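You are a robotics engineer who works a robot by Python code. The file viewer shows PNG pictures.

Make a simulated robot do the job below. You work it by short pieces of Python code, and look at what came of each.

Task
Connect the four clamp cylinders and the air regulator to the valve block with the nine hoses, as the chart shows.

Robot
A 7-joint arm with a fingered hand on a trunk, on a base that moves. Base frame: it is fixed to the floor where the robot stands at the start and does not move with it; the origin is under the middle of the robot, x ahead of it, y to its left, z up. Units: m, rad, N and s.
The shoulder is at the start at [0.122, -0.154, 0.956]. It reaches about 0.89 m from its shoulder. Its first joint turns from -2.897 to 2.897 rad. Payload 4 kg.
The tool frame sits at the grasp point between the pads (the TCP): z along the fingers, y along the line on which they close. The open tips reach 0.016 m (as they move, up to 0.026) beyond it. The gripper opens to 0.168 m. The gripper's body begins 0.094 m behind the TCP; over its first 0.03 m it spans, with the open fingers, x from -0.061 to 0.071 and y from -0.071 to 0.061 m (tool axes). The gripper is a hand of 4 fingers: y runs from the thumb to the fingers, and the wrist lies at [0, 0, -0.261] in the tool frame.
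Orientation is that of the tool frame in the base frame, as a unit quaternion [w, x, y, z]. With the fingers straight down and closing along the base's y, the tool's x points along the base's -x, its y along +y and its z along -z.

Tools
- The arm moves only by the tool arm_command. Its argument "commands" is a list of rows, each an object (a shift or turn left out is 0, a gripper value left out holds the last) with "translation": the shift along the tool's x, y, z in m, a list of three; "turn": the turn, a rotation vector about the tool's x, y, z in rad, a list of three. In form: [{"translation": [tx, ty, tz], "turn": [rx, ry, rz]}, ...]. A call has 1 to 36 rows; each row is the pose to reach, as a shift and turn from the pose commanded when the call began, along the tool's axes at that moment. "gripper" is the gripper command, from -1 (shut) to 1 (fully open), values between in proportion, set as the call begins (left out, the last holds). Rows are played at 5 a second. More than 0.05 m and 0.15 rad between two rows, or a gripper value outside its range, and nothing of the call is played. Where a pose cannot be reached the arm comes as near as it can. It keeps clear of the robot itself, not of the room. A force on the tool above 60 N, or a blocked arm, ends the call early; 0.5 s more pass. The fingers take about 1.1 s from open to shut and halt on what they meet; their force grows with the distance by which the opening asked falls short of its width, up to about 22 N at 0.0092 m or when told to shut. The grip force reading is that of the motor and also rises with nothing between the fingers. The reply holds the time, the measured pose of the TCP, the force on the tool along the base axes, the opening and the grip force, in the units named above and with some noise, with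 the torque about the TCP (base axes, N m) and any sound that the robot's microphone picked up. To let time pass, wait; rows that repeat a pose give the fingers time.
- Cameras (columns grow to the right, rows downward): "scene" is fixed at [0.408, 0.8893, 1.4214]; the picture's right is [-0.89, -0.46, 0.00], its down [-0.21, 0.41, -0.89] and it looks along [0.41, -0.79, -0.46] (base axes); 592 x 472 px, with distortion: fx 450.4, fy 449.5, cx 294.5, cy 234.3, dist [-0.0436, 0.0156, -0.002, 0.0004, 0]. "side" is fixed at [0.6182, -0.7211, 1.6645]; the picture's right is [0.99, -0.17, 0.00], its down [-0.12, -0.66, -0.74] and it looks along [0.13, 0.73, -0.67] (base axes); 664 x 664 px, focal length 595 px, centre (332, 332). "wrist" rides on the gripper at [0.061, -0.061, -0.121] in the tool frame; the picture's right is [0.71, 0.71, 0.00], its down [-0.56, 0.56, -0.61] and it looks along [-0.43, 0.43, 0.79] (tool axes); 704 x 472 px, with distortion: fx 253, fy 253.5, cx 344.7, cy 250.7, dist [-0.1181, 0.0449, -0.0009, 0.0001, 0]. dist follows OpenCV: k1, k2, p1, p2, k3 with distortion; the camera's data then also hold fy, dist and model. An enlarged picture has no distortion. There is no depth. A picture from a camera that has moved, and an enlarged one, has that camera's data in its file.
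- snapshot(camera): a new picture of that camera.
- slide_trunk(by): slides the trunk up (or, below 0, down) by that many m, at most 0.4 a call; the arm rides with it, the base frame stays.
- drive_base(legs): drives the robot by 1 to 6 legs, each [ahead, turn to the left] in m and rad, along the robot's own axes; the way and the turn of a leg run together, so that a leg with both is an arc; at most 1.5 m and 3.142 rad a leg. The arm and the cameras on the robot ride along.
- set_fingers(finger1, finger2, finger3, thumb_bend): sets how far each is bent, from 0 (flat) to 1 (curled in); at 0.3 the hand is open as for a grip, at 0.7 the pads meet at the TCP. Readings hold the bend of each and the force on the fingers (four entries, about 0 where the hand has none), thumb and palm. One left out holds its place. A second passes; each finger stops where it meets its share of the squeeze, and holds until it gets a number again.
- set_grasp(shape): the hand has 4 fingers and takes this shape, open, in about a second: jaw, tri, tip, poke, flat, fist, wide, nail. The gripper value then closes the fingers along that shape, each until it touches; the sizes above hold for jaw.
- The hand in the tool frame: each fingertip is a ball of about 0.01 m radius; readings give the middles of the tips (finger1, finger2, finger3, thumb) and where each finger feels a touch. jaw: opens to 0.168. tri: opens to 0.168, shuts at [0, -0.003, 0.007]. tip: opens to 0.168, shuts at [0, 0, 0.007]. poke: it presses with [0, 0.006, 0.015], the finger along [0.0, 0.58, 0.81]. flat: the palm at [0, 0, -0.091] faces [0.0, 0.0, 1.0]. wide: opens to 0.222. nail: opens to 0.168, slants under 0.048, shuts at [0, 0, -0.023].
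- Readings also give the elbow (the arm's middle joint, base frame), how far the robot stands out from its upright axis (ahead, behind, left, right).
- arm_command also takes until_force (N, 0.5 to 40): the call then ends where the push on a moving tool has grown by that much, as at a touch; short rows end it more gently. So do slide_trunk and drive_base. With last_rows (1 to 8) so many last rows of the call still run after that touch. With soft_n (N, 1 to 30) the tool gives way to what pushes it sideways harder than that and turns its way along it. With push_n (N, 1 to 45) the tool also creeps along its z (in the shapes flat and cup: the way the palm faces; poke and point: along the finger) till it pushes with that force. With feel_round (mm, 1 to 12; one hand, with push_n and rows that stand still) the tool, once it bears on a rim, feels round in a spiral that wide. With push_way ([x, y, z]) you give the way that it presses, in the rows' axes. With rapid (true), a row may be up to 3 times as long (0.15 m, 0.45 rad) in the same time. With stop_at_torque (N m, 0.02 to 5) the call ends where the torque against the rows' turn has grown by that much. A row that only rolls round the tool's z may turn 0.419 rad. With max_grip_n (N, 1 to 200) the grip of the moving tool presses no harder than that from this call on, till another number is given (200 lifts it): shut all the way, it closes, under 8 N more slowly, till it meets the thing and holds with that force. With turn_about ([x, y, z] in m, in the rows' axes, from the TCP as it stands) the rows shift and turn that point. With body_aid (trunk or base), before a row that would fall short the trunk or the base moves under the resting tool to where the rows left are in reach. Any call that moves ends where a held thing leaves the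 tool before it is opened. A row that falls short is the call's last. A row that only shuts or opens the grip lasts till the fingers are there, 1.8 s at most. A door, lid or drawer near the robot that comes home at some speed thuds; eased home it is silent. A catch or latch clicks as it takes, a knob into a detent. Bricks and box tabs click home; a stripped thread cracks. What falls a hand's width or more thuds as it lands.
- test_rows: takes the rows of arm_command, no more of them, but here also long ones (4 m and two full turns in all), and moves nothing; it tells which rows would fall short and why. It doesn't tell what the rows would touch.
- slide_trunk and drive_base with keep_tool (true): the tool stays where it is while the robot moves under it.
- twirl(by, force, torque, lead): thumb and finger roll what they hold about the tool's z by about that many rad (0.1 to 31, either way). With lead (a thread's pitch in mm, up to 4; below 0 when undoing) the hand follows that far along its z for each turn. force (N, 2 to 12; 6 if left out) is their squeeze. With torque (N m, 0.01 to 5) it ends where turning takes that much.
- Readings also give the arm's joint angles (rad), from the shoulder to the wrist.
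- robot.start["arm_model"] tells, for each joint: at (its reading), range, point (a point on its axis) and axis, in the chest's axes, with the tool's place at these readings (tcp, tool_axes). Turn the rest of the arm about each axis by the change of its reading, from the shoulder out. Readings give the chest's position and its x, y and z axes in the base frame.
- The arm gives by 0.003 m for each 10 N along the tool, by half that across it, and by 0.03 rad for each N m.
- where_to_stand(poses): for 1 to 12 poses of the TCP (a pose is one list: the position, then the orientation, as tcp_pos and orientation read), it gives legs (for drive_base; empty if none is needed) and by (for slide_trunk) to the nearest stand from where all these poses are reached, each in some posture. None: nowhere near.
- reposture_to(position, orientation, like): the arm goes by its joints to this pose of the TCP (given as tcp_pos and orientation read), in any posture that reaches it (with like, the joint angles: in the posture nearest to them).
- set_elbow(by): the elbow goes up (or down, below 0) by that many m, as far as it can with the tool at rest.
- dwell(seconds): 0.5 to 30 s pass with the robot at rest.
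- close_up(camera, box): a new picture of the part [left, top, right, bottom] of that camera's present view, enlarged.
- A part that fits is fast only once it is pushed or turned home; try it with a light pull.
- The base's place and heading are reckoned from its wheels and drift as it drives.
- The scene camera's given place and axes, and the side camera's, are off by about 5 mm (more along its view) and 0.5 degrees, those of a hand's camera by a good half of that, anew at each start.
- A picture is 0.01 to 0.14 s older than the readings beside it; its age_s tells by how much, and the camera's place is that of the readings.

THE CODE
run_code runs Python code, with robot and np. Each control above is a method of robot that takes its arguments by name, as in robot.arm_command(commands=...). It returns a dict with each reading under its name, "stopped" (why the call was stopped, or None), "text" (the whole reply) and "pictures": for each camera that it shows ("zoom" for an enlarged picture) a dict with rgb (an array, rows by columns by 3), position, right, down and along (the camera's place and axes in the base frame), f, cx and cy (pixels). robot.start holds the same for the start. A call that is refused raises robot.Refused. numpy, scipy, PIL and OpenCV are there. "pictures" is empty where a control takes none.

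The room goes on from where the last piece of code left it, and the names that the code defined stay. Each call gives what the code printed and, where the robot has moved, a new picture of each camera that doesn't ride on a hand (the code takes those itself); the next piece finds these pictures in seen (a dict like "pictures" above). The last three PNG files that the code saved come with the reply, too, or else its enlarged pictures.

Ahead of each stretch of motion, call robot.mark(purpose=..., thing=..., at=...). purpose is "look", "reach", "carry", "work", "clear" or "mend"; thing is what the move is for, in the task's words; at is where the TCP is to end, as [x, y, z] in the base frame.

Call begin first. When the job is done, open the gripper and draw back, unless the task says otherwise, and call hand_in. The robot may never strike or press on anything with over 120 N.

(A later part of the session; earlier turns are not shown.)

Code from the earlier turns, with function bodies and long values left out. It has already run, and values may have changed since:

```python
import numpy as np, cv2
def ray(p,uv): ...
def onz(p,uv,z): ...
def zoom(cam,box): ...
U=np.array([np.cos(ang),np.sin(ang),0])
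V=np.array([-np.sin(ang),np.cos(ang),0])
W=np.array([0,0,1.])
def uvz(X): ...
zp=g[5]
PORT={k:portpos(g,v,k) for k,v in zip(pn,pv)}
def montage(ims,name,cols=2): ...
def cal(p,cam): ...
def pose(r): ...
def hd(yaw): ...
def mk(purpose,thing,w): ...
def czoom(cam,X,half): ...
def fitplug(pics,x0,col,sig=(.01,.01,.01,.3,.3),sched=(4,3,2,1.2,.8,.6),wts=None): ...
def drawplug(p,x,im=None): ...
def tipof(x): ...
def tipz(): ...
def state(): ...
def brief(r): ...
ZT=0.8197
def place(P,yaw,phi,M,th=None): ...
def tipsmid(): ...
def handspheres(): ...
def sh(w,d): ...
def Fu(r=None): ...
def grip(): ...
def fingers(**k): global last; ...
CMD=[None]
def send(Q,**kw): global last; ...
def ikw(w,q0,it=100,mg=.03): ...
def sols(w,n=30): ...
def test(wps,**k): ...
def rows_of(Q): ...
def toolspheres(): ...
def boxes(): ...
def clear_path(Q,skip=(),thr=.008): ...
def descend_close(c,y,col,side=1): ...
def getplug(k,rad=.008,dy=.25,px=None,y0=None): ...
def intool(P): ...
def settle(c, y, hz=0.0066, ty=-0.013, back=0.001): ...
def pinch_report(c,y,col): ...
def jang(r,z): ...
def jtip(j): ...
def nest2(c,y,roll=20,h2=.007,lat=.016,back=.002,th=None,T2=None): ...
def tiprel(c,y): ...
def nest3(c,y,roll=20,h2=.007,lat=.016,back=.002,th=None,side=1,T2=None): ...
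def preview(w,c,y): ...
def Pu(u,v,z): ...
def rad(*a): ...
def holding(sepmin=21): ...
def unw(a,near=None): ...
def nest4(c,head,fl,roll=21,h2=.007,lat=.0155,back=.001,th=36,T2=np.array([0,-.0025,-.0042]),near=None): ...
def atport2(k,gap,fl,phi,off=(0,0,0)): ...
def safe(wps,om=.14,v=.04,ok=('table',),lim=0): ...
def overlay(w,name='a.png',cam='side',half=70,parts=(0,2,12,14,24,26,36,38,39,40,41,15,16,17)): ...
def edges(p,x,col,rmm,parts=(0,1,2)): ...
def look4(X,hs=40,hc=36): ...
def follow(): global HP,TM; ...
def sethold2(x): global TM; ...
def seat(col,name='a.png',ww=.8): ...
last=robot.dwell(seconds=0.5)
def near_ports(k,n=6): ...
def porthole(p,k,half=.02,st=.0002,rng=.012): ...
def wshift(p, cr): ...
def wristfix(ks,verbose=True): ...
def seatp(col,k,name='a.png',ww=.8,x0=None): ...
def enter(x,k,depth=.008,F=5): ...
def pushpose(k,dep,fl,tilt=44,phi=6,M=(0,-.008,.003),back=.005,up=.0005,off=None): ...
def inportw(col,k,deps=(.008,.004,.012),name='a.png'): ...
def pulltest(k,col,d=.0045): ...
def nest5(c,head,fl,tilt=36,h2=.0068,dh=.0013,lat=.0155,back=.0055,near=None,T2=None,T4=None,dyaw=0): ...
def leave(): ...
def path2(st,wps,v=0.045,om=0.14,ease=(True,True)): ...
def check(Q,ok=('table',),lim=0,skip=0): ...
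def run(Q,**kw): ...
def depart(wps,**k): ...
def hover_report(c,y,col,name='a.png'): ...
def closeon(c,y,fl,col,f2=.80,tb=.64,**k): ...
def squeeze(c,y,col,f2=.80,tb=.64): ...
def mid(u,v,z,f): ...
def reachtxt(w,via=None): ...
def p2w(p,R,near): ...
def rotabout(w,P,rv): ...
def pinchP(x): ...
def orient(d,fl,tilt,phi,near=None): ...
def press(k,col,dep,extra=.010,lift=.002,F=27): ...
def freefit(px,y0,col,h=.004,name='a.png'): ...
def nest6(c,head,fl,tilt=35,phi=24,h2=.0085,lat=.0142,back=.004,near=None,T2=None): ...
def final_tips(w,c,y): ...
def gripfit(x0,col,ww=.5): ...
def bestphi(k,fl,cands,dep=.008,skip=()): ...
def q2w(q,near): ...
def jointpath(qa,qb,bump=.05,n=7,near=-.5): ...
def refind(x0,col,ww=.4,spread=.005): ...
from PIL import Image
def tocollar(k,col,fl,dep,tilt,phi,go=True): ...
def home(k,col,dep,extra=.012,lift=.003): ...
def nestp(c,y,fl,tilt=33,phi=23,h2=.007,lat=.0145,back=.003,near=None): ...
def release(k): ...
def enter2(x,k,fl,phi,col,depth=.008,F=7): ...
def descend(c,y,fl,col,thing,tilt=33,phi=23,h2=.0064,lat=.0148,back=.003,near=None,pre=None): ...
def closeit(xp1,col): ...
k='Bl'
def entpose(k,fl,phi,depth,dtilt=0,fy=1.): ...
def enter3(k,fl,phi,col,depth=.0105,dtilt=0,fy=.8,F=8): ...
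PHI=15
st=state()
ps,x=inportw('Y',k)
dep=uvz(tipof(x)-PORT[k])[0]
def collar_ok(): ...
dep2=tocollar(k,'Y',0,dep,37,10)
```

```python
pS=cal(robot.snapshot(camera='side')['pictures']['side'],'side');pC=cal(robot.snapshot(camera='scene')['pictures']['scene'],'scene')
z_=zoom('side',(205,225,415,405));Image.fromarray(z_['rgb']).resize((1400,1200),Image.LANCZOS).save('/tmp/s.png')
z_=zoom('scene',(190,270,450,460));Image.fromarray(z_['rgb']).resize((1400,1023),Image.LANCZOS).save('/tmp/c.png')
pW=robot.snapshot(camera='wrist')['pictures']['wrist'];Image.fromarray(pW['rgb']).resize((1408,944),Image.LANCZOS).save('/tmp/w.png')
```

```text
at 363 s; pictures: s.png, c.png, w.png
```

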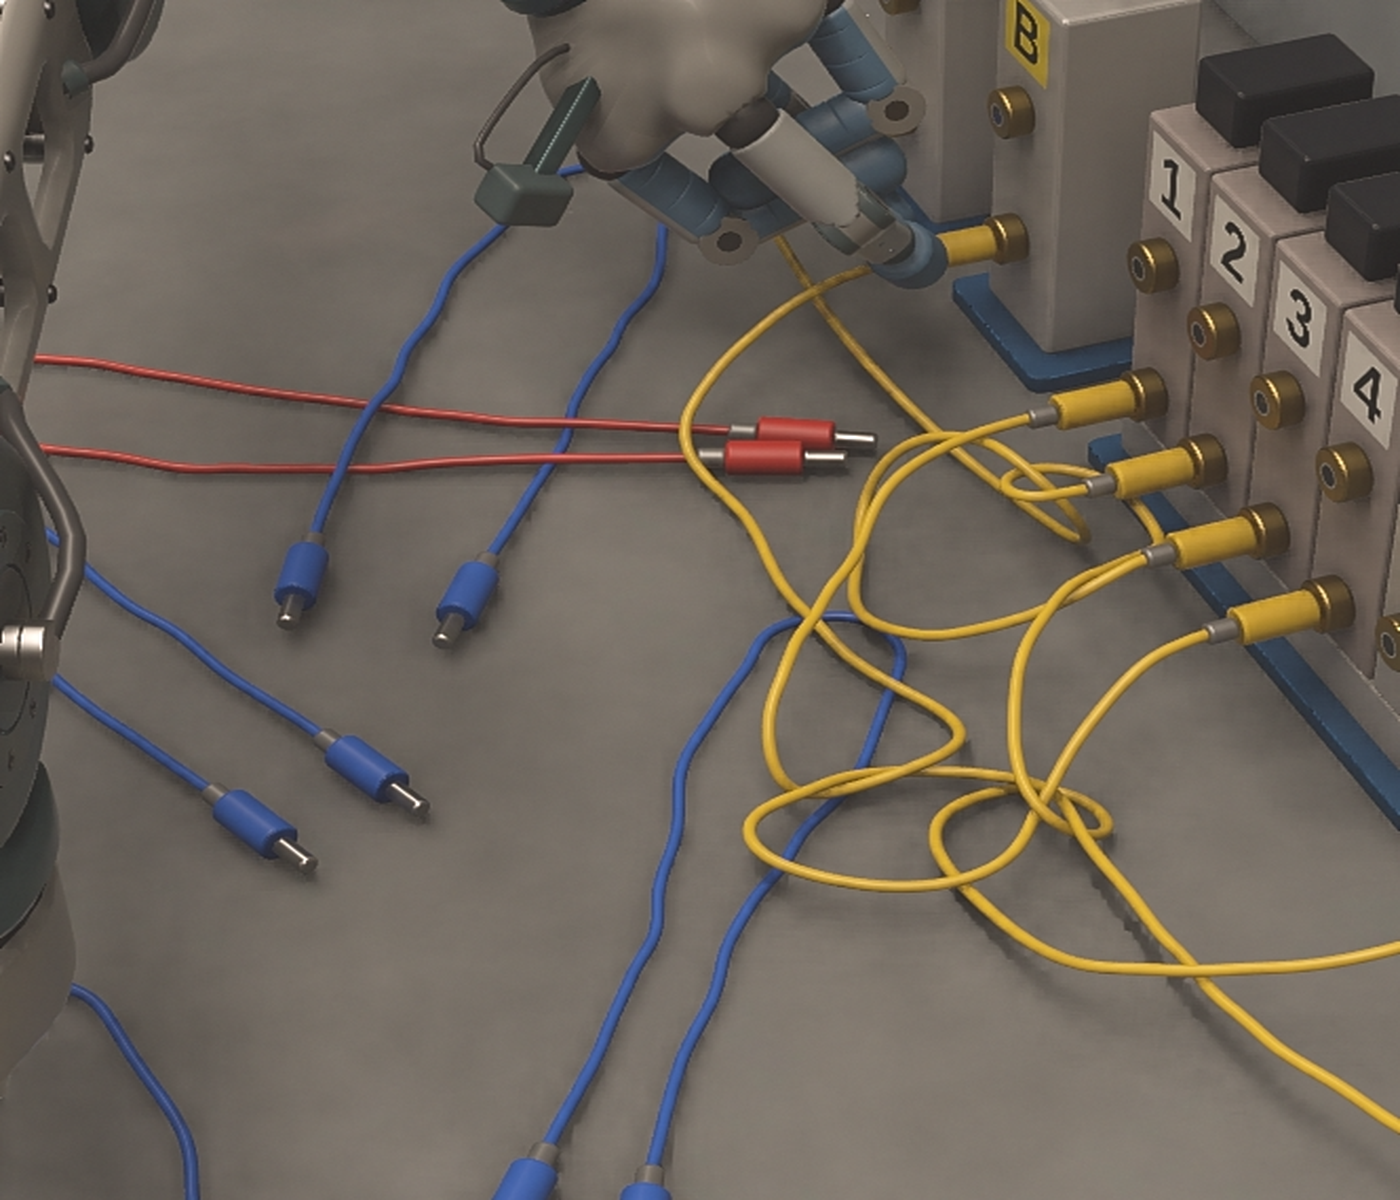

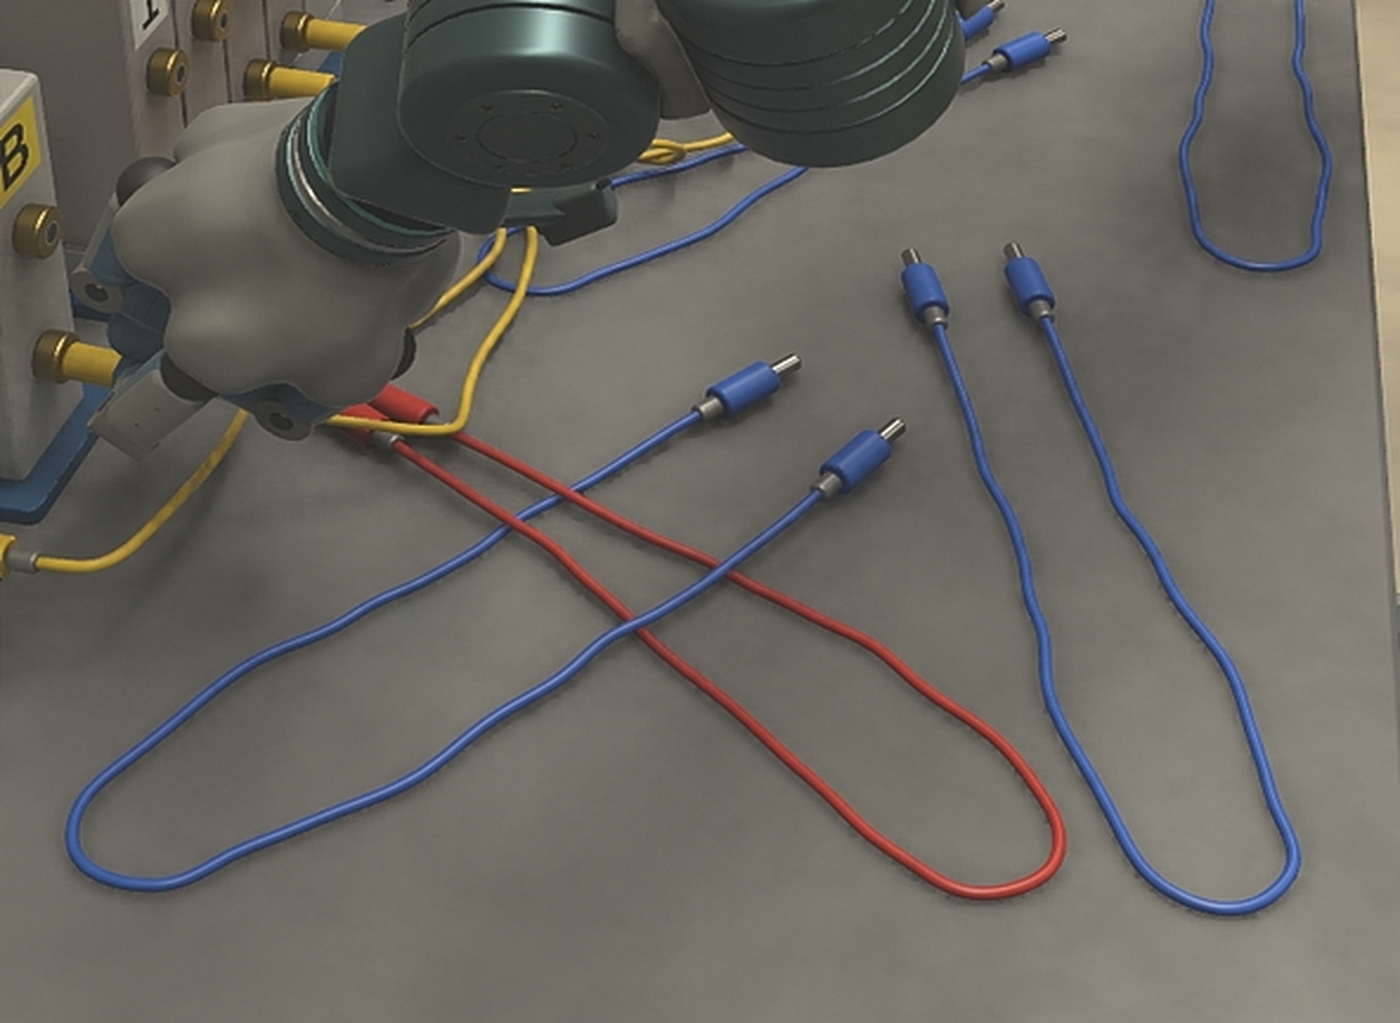

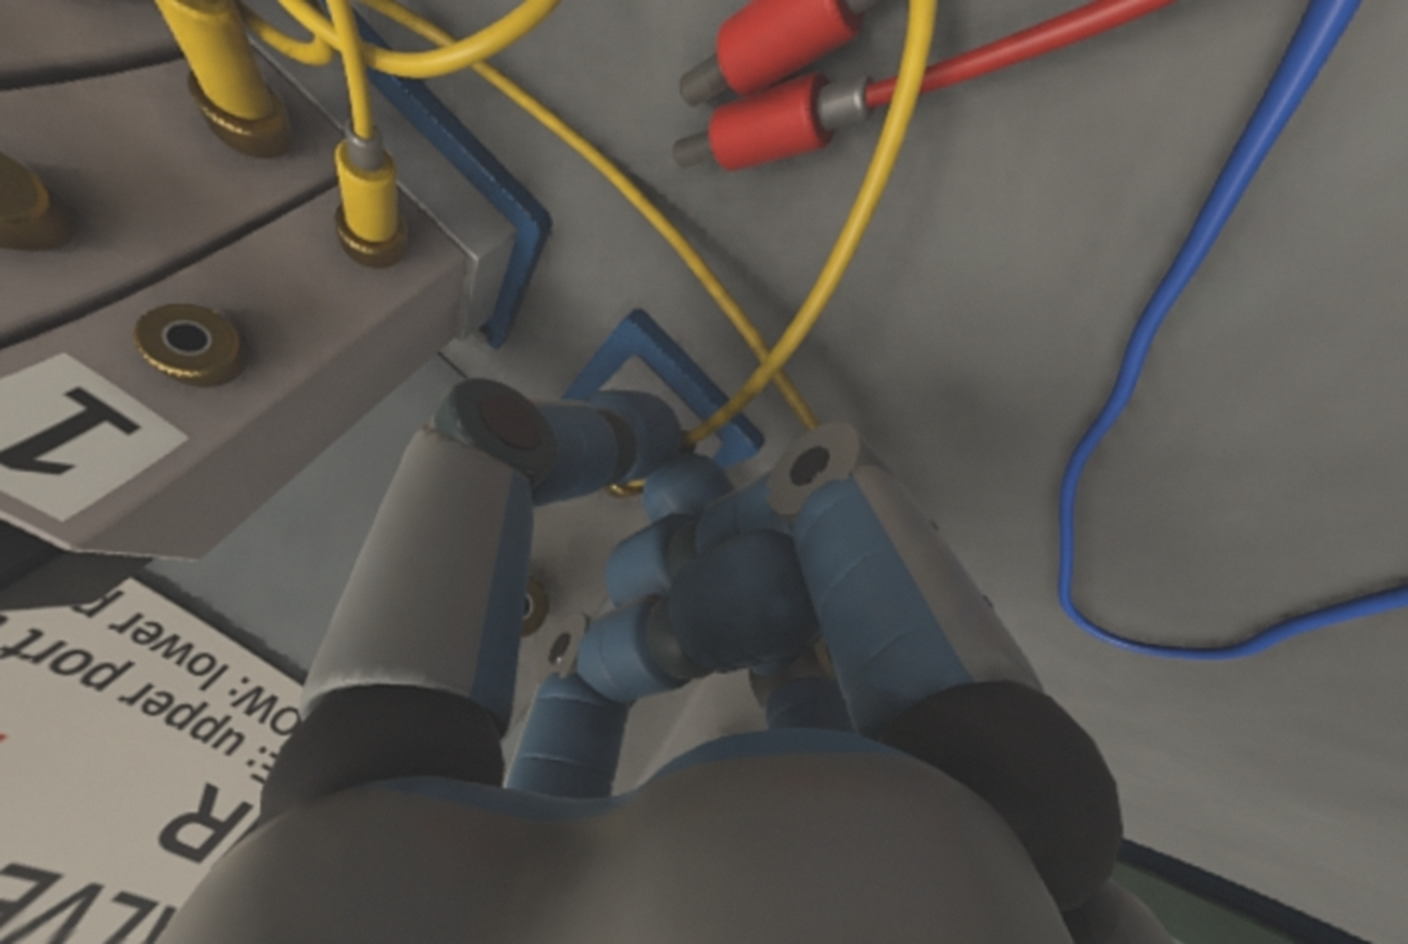

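```python
r1=freefit((205+795/6.667,225+433/6.667),-20,'R',0.0,'b.png');r2=freefit((205+763/6.667,225+457/6.667),-19,'R',0.0,'c.png')
def tripath(Pa,Pb,pa,pb):
    # polyline Pa in picture pa, polyline Pb in pb: closest ray pairs
    def dense(P,n=40):
        P=np.array(P,float);return np.concatenate([np.linspace(a,b,n,endpoint=False) for a,b in zip(P,P[1:])]+[P[-1:]])
    Db=dense(Pb);out=[]
    for a in Pa:
        da=ray(pa,a);da=da[-1] if np.ndim(da)>1 else da;best=None
        for b in Db:
            db=ray(pb,b);db=db[-1] if np.ndim(db)>1 else db
            A=np.c_[da,-db];t=np.linalg.lstsq(A,pb['position']-pa['position'],rcond=None)[0];X1=pa['position']+da*t[0];X2=pb['position']+db*t[1];e=np.linalg.norm(X1-X2)
            if (best is None or e<best[0]) and X1[2]>ZT-.004: best=(e,(X1+X2)/2)
        out.append(best)
    return out
Pa=[(205+a/6.667,225+b/6.667) for a,b in[(820,287),(750,330),(700,390),(686,440),(712,485),(750,530),(780,580)]]
Pb=[(190+a/5.385,270+b/5.385) for a,b in[(250,412),(330,420),(440,430),(463,422),(470,375),(490,330),(520,290),(532,235)]]
o=tripath(Pa,Pb,pS,pC)
c,y=r1[:3].copy(),r1[3];c[2]=zp;Fm=np.c_[hd(y),np.cross(W,hd(y)),W]
for e,X in o: print(round(e*1e3,1),uvz(X).round(3),((X-c)@Fm*1e3).round(0))
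print('r2',((r2[:3]-c)@Fm*1e3).round(1),((tipof(r2)-c)@Fm*1e3).round(1))
for fl_,xx in((0,r1),(1,r2)):
    for ph in(20,23):
        w=nestp(np.r_[xx[:2],zp],xx[3],fl_,phi=ph,near=np.radians(-100));S=sols(w,20);print(fl_,ph,np.degrees(w[3:6]).round(0),len(S),S[np.argmax(S[:,3])].round(2) if len(S) else '',clear_path([w],thr=.01))
```

```text
[0.8247 0.1523 0.8256] [ -2.5 -14.7] [37, 20] over bench -1.2
[0.8121 0.1457 0.8336] [-9.4 -0.9] [82, 6] over bench 6.8
0.2 [0.852 0.195 0.85 ] [16. 49. 23.]
0.3 [0.823 0.187 0.845] [-10.  33.  18.]
0.5 [0.8   0.174 0.835] [-29.  15.   9.]
1.2 [0.79  0.159 0.828] [-36.  -2.   1.]
0.8 [0.794 0.147 0.816] [-28. -13. -11.]
0.0 [0.787 0.092 0.841] [-22. -68.  14.]
0.0 [0.795 0.087 0.821] [-13. -71.  -5.]
r2 [-10.5  -9.5   6.8] [ 17.  -12.8   6.4]
0 20 [ 2. 33. 20.] 14 [-1.11 -0.08  1.1   1.27  0.89  0.66 -0.93] {'table': (-1.5, 'row', 0, 'part', 36)}
0 23 [ 4. 33. 23.] 15 [-0.97 -0.28  1.17  1.16  0.99  0.74 -1.  ] {'table': (-0.6, 'row', 0, 'part', 36)}
1 20 [-194.  -33.   20.] 16 [-0.65 -0.56  0.66  2.2   0.49 -0.18  2.88] {'table': (-1.5, 'row', 0, 'part', 36)}
1 23 [-196.  -33.   23.] 13 [-0.87 -0.2   0.64  2.28  0.43 -0.32  2.81] {'table': (-0.6, 'row', 0, 'part', 36)}
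at 363 s; pictures: b.png, c.png
```

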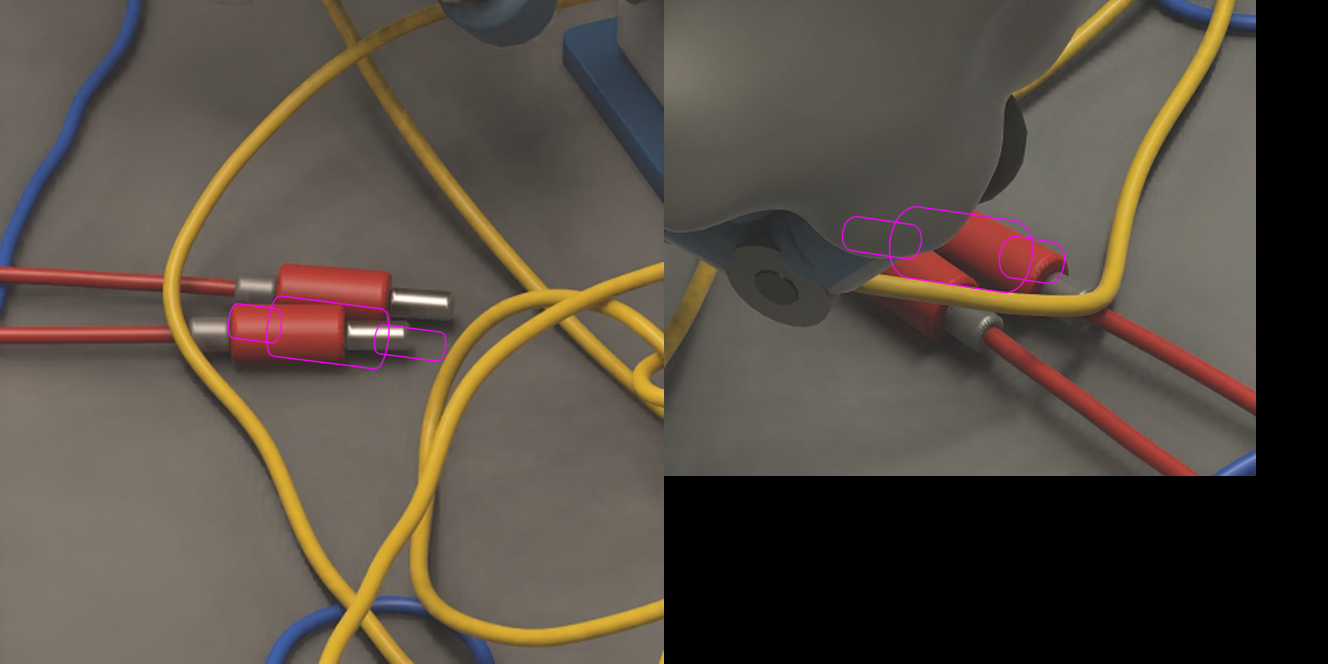

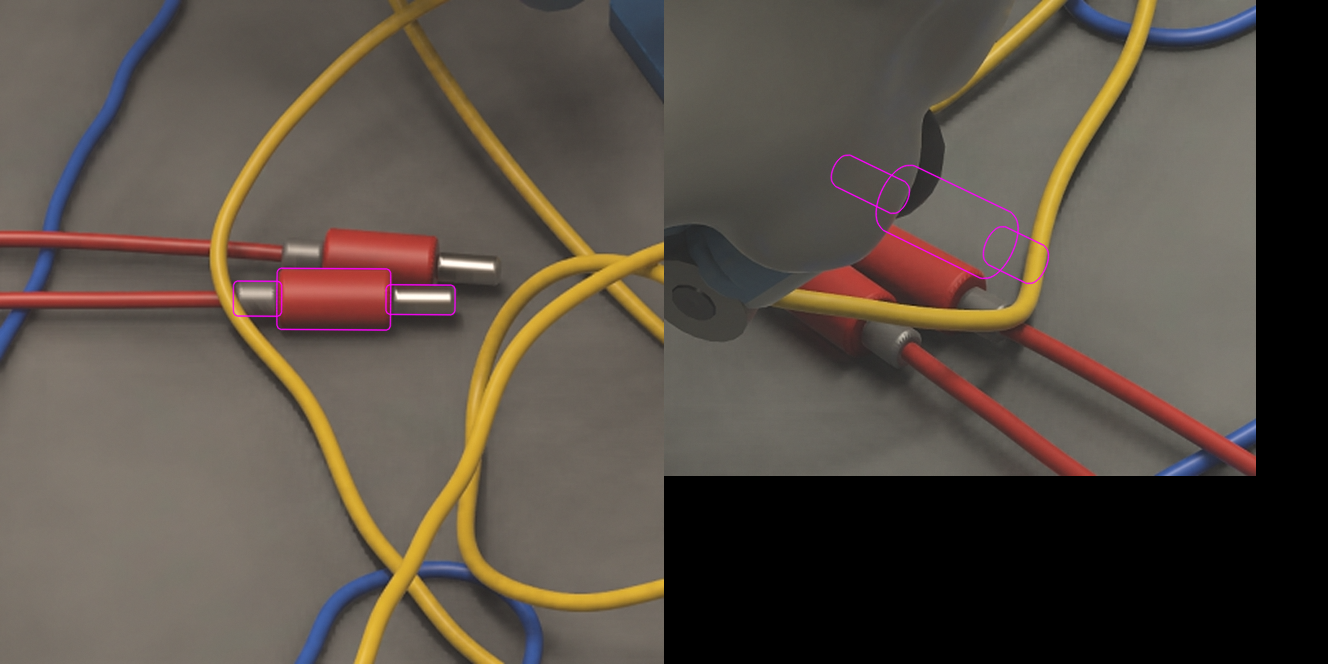

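```python
def two(pt_tip,pt_col,z=zp-.001):
    a=onz(pS,pt_tip,z);b=onz(pS,pt_col,z);dd=a-b;L=np.linalg.norm(dd);dd/=L
    print('length',round(L*1e3,1));return np.r_[(a+b)/2-dd*.0024,np.arctan2(dd[1],dd[0]),0]
zz=lambda a,b:(205+(a+.5)/6.667-.5,225+(b+.5)/6.667-.5)
r1=two(zz(875,440),zz(730,430));r2=two(zz(845,457),zz(697,456))
ps=[czoom('side',r1[:3],30)];S=handspheres();ps[0]['_sph']=S
r2,n=fitplug(ps,r2,'R',sig=(.002,.002,.0002,.05,.01),sched=(1.2,.8,.6),wts=[1]);print(n)
im=drawplug(ps[0],r1,ps[0]['rgb'].copy());im=drawplug(ps[0],r2,np.array(im));montage([im],'b.png',1)
c,y=r1[:3].copy(),r1[3];c[2]=zp;Fm=np.c_[hd(y),np.cross(W,hd(y)),W]
print(uvz(c),np.degrees(y),'r2',((r2[:3]-c)@Fm*1e3).round(1),((tipof(r2)-c)@Fm*1e3).round(1))
for e,X in o[:4]: print(((X-c)@Fm*1e3).round(0))
for a_,b_ in((850,345),(900,395),(935,428)): print('Y4',((onz(pS,zz(a_,b_),ZT+.001)-c)@Fm*1e3).round(0))
for dy in (0,12):
    w=nestp(c,y+np.radians(dy),0);S=sols(w,20);print(np.degrees(w[3:6]).round(0),len(S),S[np.argmax(S[:,3])].round(2) if len(S) else '',reachtxt(sh(w,hd(y)*.03+W*.02))[:100])
```

```text
length 49.6
length 49.9
[42]
[0.8251 0.1525 0.8267] -16.182025261274376 r2 [ -8.2 -13.2  -1. ] [ 19.4 -10.1  -1.3]
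[ 4. 51. 23.]
[-18.  29.  18.]
[-32.   7.   9.]
[-34. -11.   1.]
Y4 [12. 59. -6.]
Y4 [33. 32. -6.]
Y4 [46. 15. -6.]
[-10.  33.  23.] 0  would fall short: row 1 (row 1: the arm can't take that pose from this posture; short by 0.023 m and
[ 2. 33. 23.] 14 [-1.01 -0.23  1.19  1.1   1.01  0.77 -1.03] every row is in reach
at 363 s; pictures: scene, side, b.png
```

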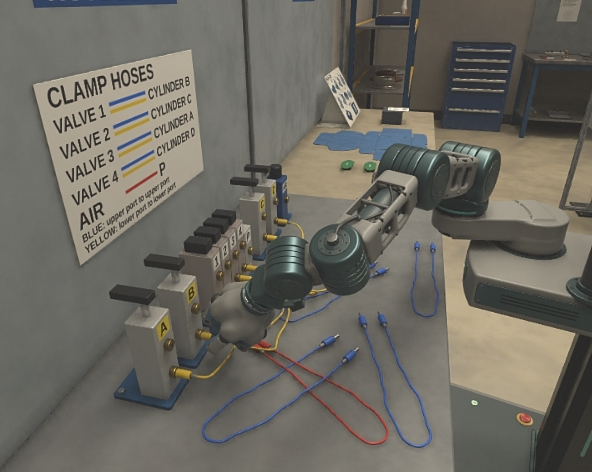

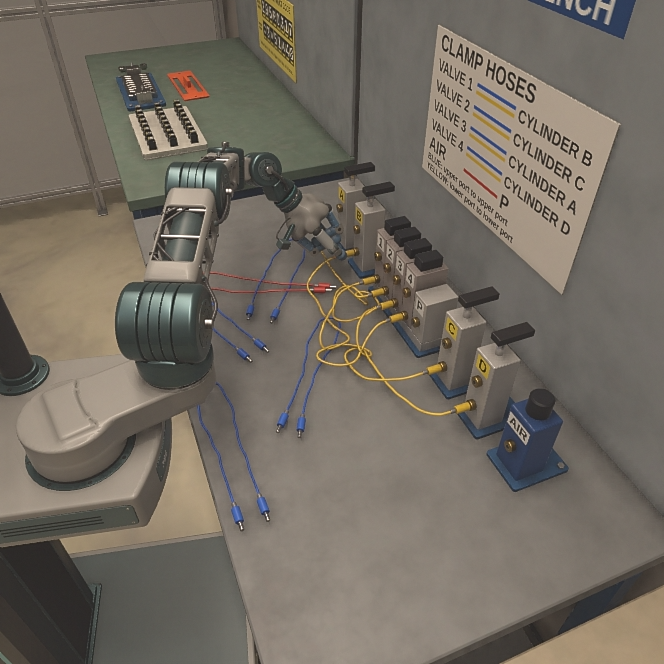

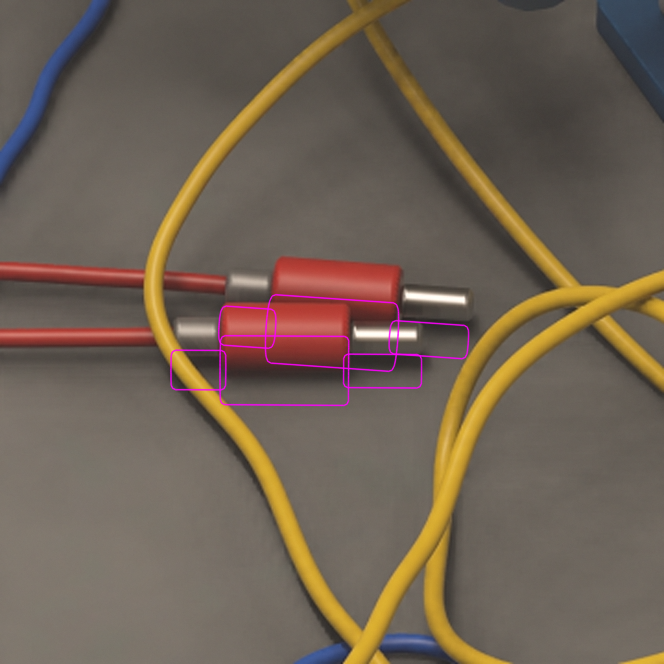

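```python
pz=ps[0]
def two(p,pt_tip,pt_col,z=zp-.001):
    a=onz(p,pt_tip,z);b=onz(p,pt_col,z);dd=a-b;L=np.linalg.norm(dd);dd/=L
    print('length',round(L*1e3,1));return np.r_[(a+b)/2-dd*.0024,np.arctan2(dd[1],dd[0]),0]
r1=two(pz,(472,303),(227,286));r2=two(pz,(421,338),(174,333))
im=drawplug(pz,r1,pz['rgb'].copy());im=drawplug(pz,r2,np.array(im));montage([im],'b.png',1)
c,y=r1[:3].copy(),r1[3];c[2]=zp;Fm=np.c_[hd(y),np.cross(W,hd(y)),W]
print(uvz(c),np.degrees(y),'r2',((r2[:3]-c)@Fm*1e3).round(1),((tipof(r2)-c)@Fm*1e3).round(1))
for a_,b_ in((370,35),(450,145),(520,230),(570,290)): print('Y4',((onz(pz,(a_,b_),ZT+.001)-c)@Fm*1e3).round(0))
for dy in (0,6,12):
  for ph in (20,23):
    w=nestp(c,y+np.radians(dy),0,phi=ph);S=sols(w,20);print(np.degrees(w[3:6]).round(0),len(S),S[np.argmax(S[:,3])].round(2) if len(S) else '',reachtxt(sh(w,hd(y)*.03+W*.02))[:100])
w=nestp(np.r_[r2[:2],zp],r2[3],1,near=np.radians(-100));overlay(w,'c.png')
```

```text
length 50.8
length 50.6
[0.831  0.164  0.8267] -16.263202860263508 r2 [ -9.  -14.8  -1. ] [ 18.8 -12.6  -1. ]
Y4 [-5. 98. -6.]
Y4 [17. 60. -6.]
Y4 [35. 32. -6.]
Y4 [47. 13. -6.]
[-12.  33.  20.] 0  would fall short: row 1 (row 1: the arm can't take that pose from this posture; short by 0.017 m and
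[-10.  33.  23.] 0  would fall short: row 1 (row 1: the arm can't take that pose from this posture; short by 0.023 m and
[-6. 33. 20.] 17 [-1.14 -0.06  1.4   0.68  1.21  0.89 -1.24] would fall short: row 1 (row 1: the arm can't take that pose from this posture; short by 0.005 m and
[-4. 33. 23.] 0  would fall short: row 1 (row 1: the arm can't take that pose from this posture; short by 0.013 m and
[ 0. 33. 20.] 12 [-1.04 -0.18  1.19  1.08  0.98  0.76 -1.  ] every row is in reach
[ 2. 33. 23.] 16 [-1.14 -0.07  1.27  0.93  1.07  0.79 -1.15] every row is in reach
at 363 s; pictures: scene, side, b.png, c.png
```

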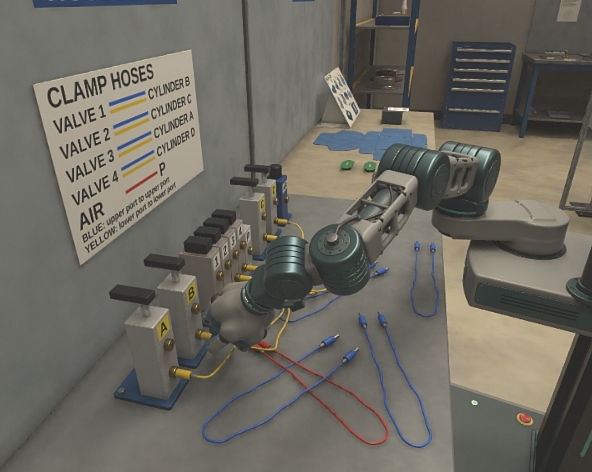

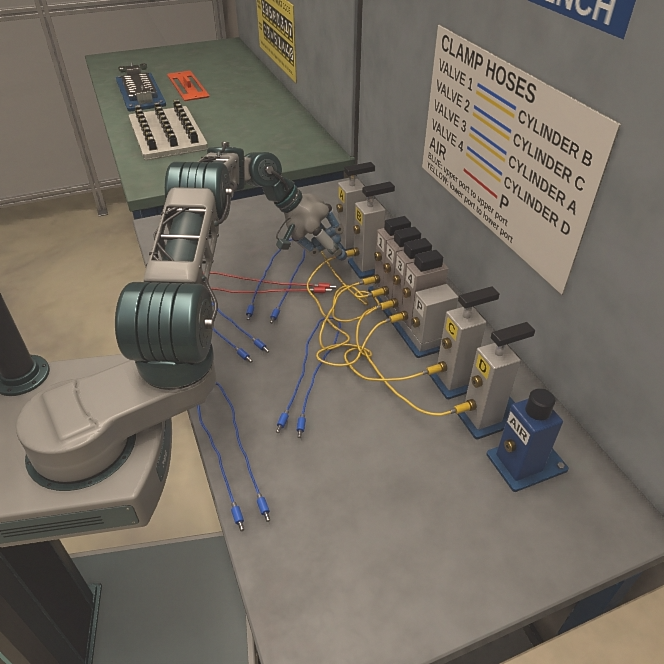

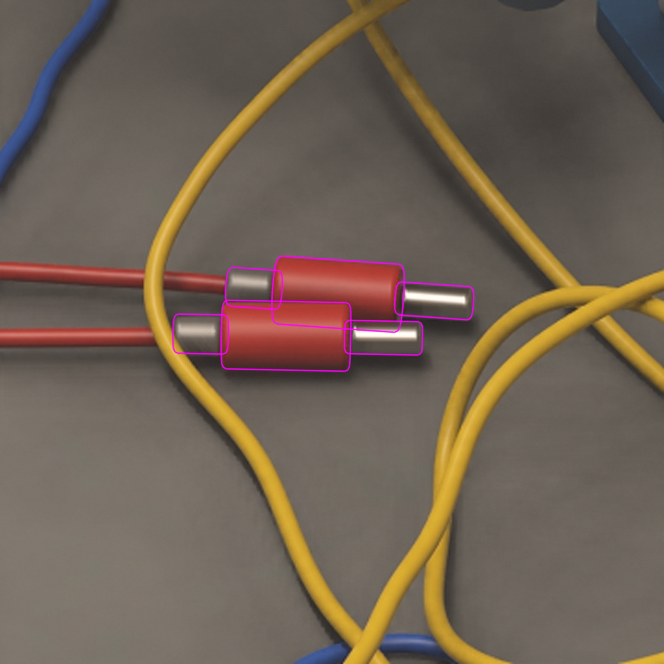

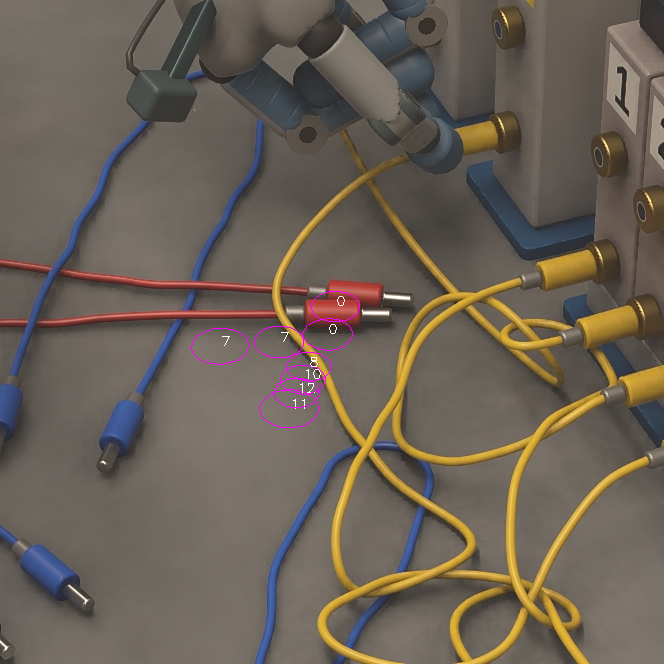

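```python
d=hd(y);l=np.cross(W,d);yn=y+np.radians(20)
mk('clear','hose plug in port Bl',state());fingers(finger2=.82,thumb_bend=.585)
T4=np.array(last['fingertips'][3]);v_=orient(hd(yn),0,33,23,state()[3])
def thumbat(a,b,h): return place(c+d*a*1e-3+l*b*1e-3+W*h*1e-3,v_[0],np.radians(23),T4,v_[1])
wh=thumbat(32,-13.5,34)
st=state();pre=[sh(st,W*.005-U*.003),sh(st,W*.014-U*.012)]
Q=pre+path2(pre[-1],[sh(st,W*.03-U*.035-V*.02),sh(wh,W*.025),wh],v=.025,om=.1)
sweep=[thumbat(32,-13.5,12),thumbat(31,-13.5,7),thumbat(27,4.5,6.5),thumbat(22,-1,6.5),thumbat(13,-4.6,6),thumbat(3,-8.4,5.8)]
if check(Q+sweep,skip=2):
    mk('reach','red hose plug for port P',wh);run(Q);print(Fu())
    ps=look4(c+d*.012);montage([drawplug(p,r2,np.array(drawplug(p,r1,p['rgb'].copy()))) for p in ps],'a.png');print(tiprel(c,y))
```

```text
ff [0.0, 0.0, 0.0, 0.0, 0.0, 0.0] bend [0.88, 0.78, 1.0, 0.58] slant [57, 33] sep 32.2 chord None tips [[-5.2, -7.4], [-34.7, 5.5]] touch-tip [None, None]
15 every row is in reach {'table': (-0.6, 14, 12)}
t 366.8 G uvz [0.8628 0.1683 0.8484] yaw/tilt/roll [10.4 33.2 23.1] F [1.3, 0.6, 1.1]  q [-0.62 -0.71  1.26  0.87  1.14  0.82 -1.25]
[1.4 0.3 1.1]
[[18.2, 15.9, 34.5], [32.4, -13.0, 34.0]]
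at 367 s; pictures: scene, side, a.png
```

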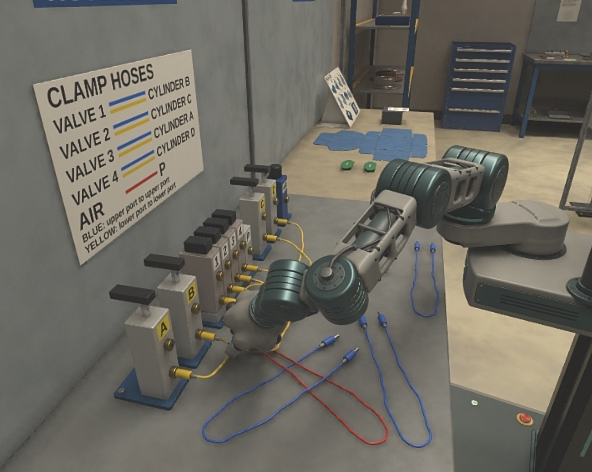

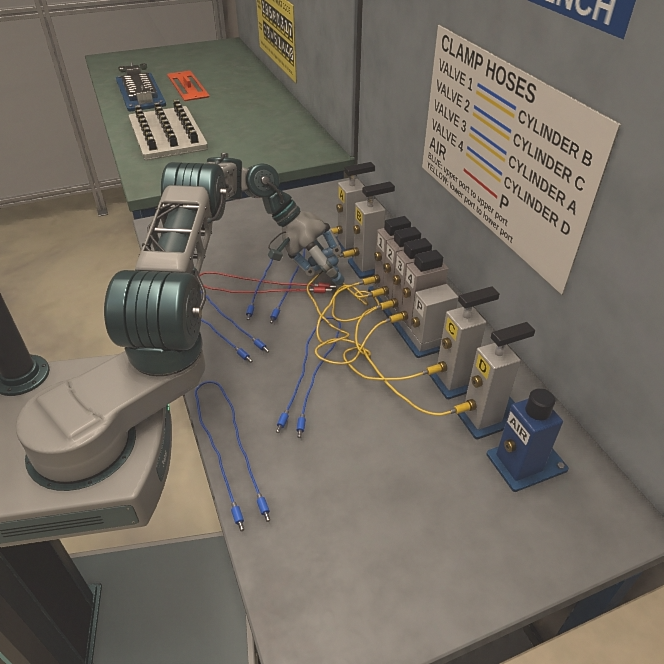

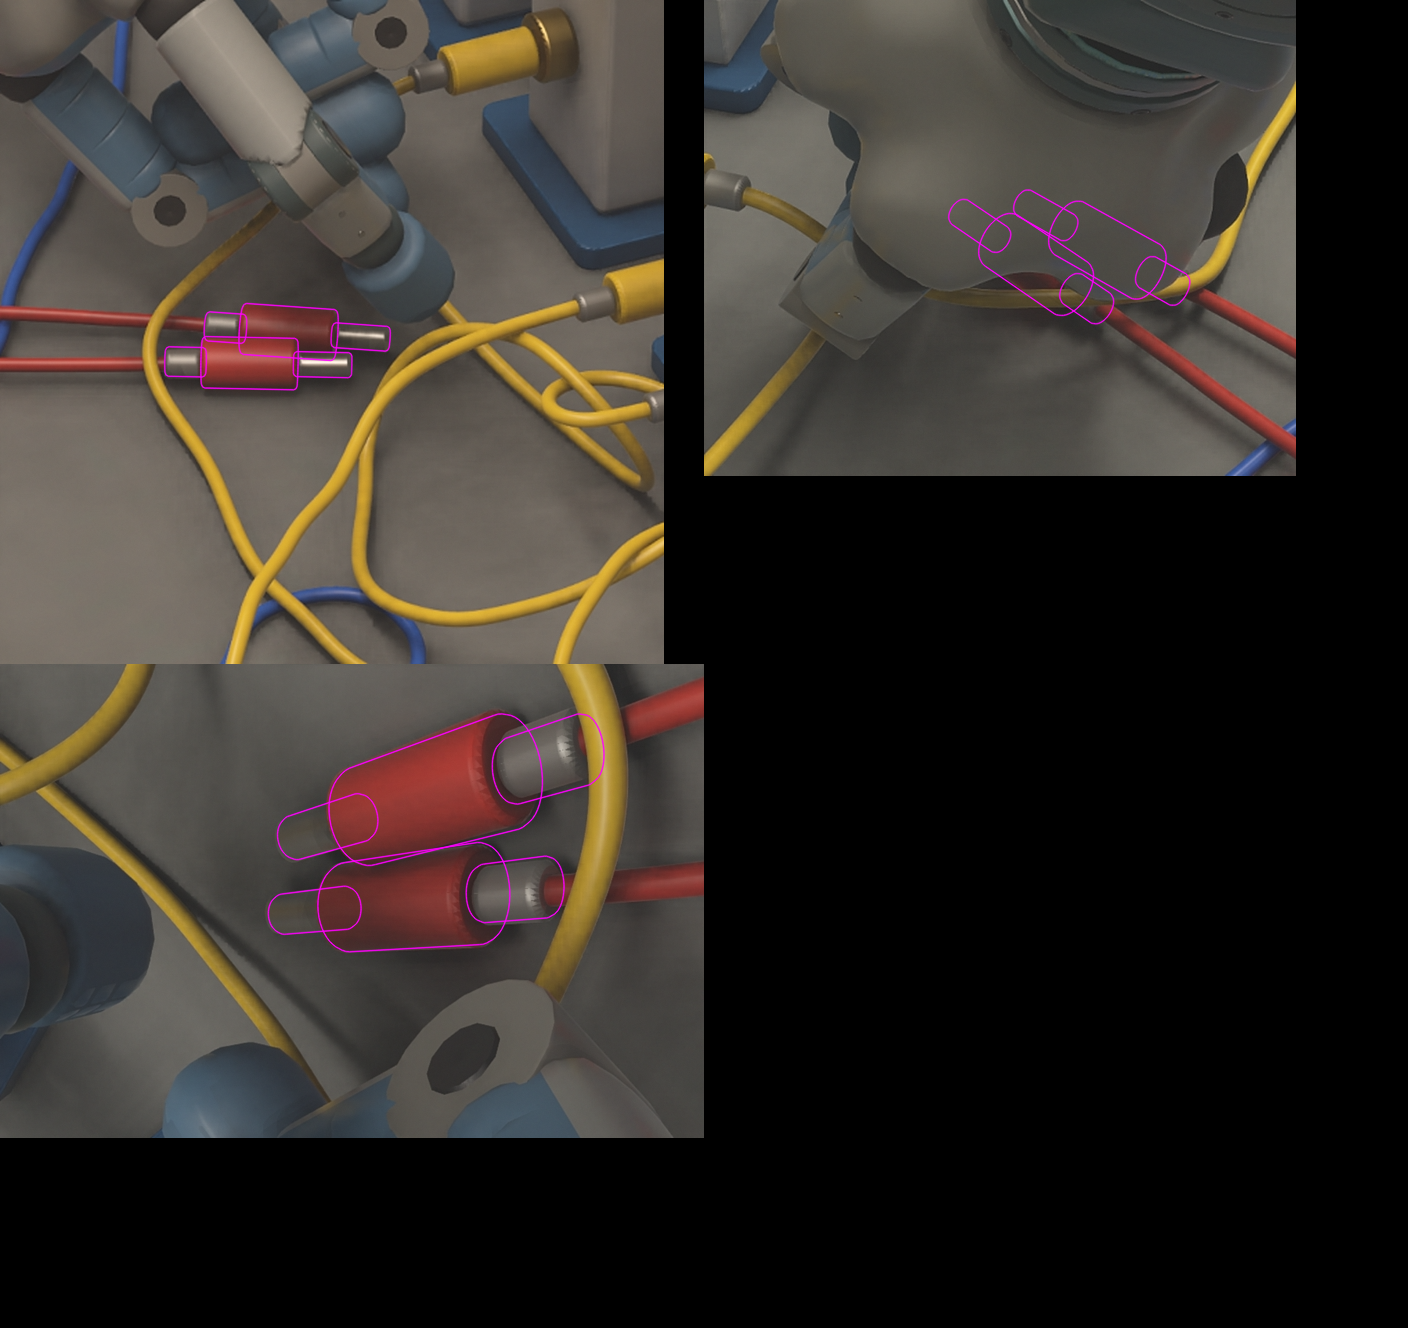

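```python
def poly(st,ws,v=.006):
    Q=[];p=st
    for w in ws:
        n=max(1,int(np.ceil(np.linalg.norm(w[:3]-p[:3])/v)));Q+=[p+(w-p)*f for f in np.arange(1,n+1)/n];p=w
    return Q
sweep=[thumbat(32,-14,14),thumbat(31.5,-13,8),thumbat(27,4.5,7.5),thumbat(22,-1,7.2),thumbat(13,-4.6,6.8),thumbat(3,-8.4,6.5)]
Q=poly(state(),sweep,.008)
mk('reach','red hose plug for port P',Q[-1]);run(Q,until_force=6);print(Fu(),tipz(),tiprel(c,y));grip()
x0=np.r_[c-d*.001+l*.008,yn,0]
xp1=refind(x0,'R');print(tiprel(xp1[:3],xp1[3]))
ps=look4(xp1[:3]);montage([p['rgb'] for p in (ps[0],ps[2])],'b.png')
```

```text
t 370.4 G uvz [0.8406 0.1856 0.8219] yaw/tilt/roll [ 9.8 32.8 23.1] F [2.7, -0.7, 3.8]  q [-0.67 -0.7   1.34  0.82  1.14  0.84 -1.2 ]
[ 2.5 -1.2  3.8] [9.  5.6] [[-10.4, 21.2, 9.0], [4.5, -6.6, 5.6]]
  ff [0.0, 0.1, 0.0, 0.0, 0.6, 0.0] bend [0.88, 0.79, 1.0, 0.59] slant [58, 32] sep 31.7 chord None tips [[-5.0, -8.7], [-32.6, 6.8]] touch-tip [None, [5.3, 5.3, 0.9]]
[0.821  0.1774 0.8259] [-15.9   1.1] [28, 0, 80]
[[4.9, 14.0, 9.8], [19.5, -13.9, 6.5]]
at 377 s; pictures: scene, side, a.png, b.png
```

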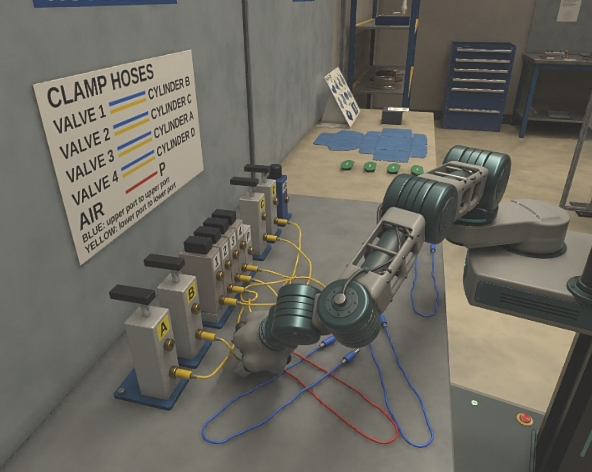

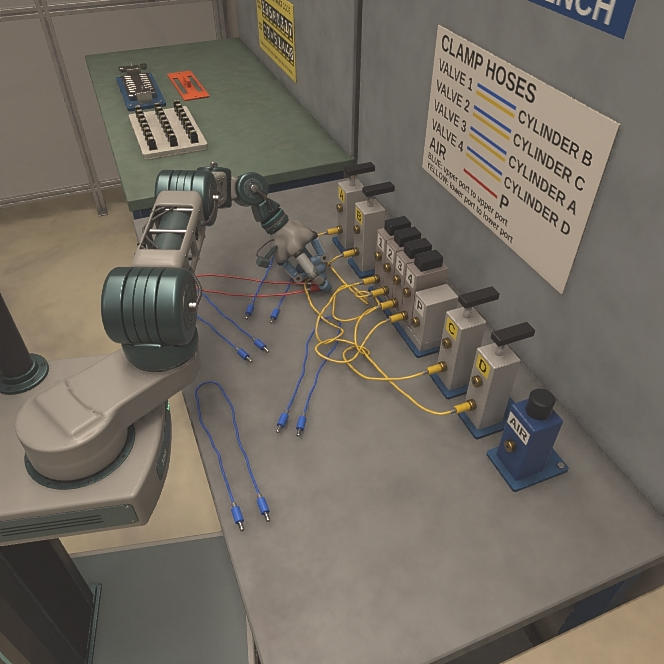

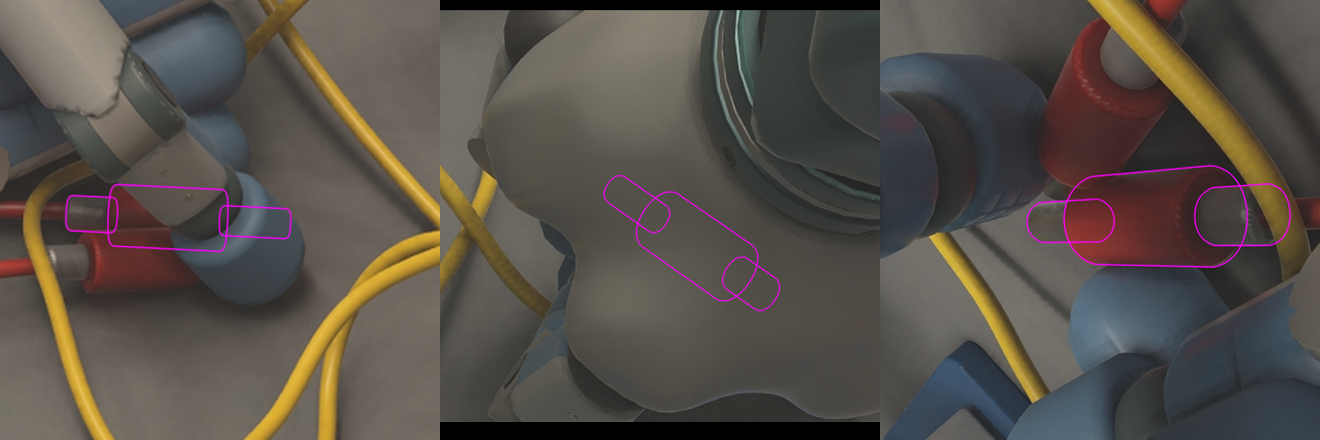

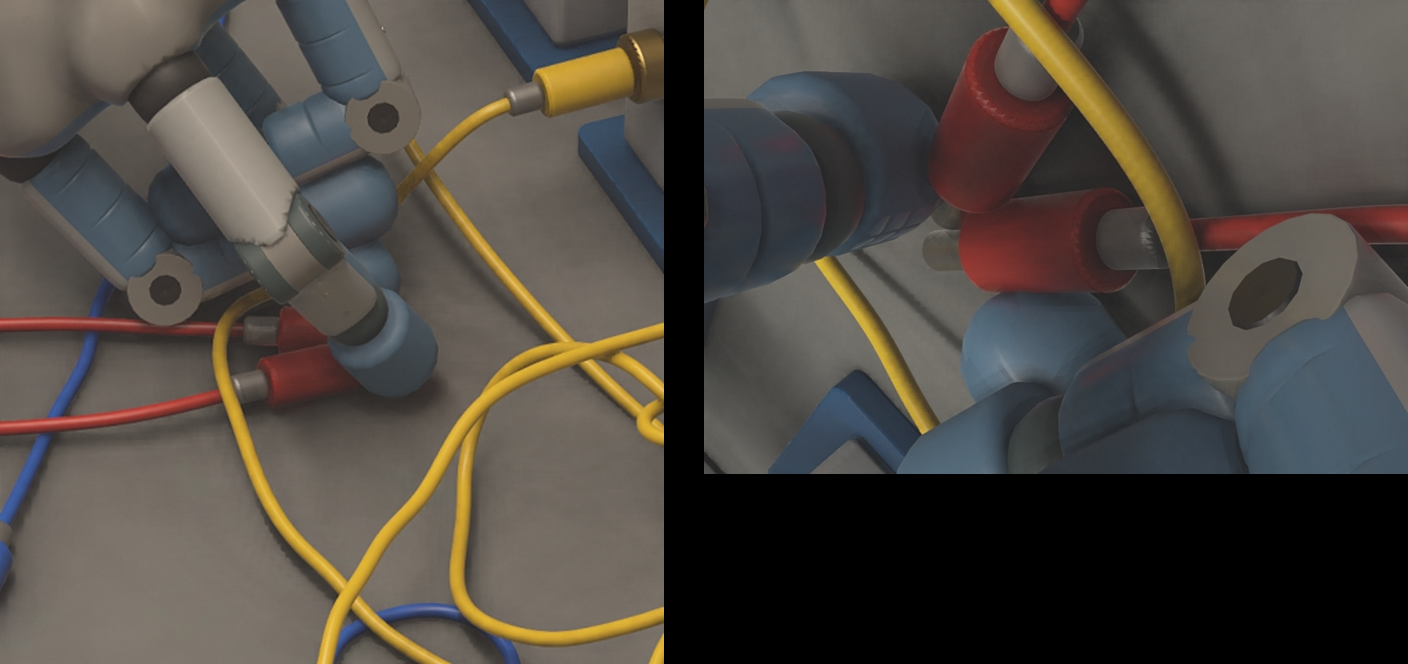

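```python
ps=look4(xp1[:3]-l*.008,30,30)
res=[fitplug(ps,np.r_[xp1[:3]+d*a*1e-3+l*b*1e-3,y+np.radians(dy),0],'R',sig=(.005,.005,.001,.2,.05),wts=[1,0,.6]) for a in(-8,-12) for b in(-15,-18) for dy in (12,18,24)]
r2,n=max(res,key=lambda t:t[1][0]+t[1][2]*.6);r1=xp1.copy()
c,y=r1[:3].copy(),r1[3];c[2]=zp;Fm=np.c_[hd(y),np.cross(W,hd(y)),W];d=hd(y);l=np.cross(W,d)
print(n,'r2',((r2[:3]-c)@Fm*1e3).round(1),((tipof(r2)-c)@Fm*1e3).round(1),np.degrees(r2[3]-y),tiprel(c,y),'in r2',tiprel(r2[:3],r2[3]))
montage([drawplug(p,r2,np.array(drawplug(p,r1,p['rgb'].copy()))) for p in (ps[0],ps[2])],'a.png')
pW=robot.snapshot(camera='wrist')['pictures']['wrist'];Image.fromarray(pW['rgb']).resize((1408,944),Image.LANCZOS).save('/tmp/w.png')
```

```text
[32, 0, 53] r2 [ -2.9 -19.9   0.8] [21.1 -6.1 -1.7] 29.95877790641309 [[4.9, 14.0, 9.0], [19.5, -13.9, 5.6]] in r2 [[23.7, 25.5, 8.2], [22.4, -6.0, 4.9]]
at 377 s; pictures: a.png, w.png
```

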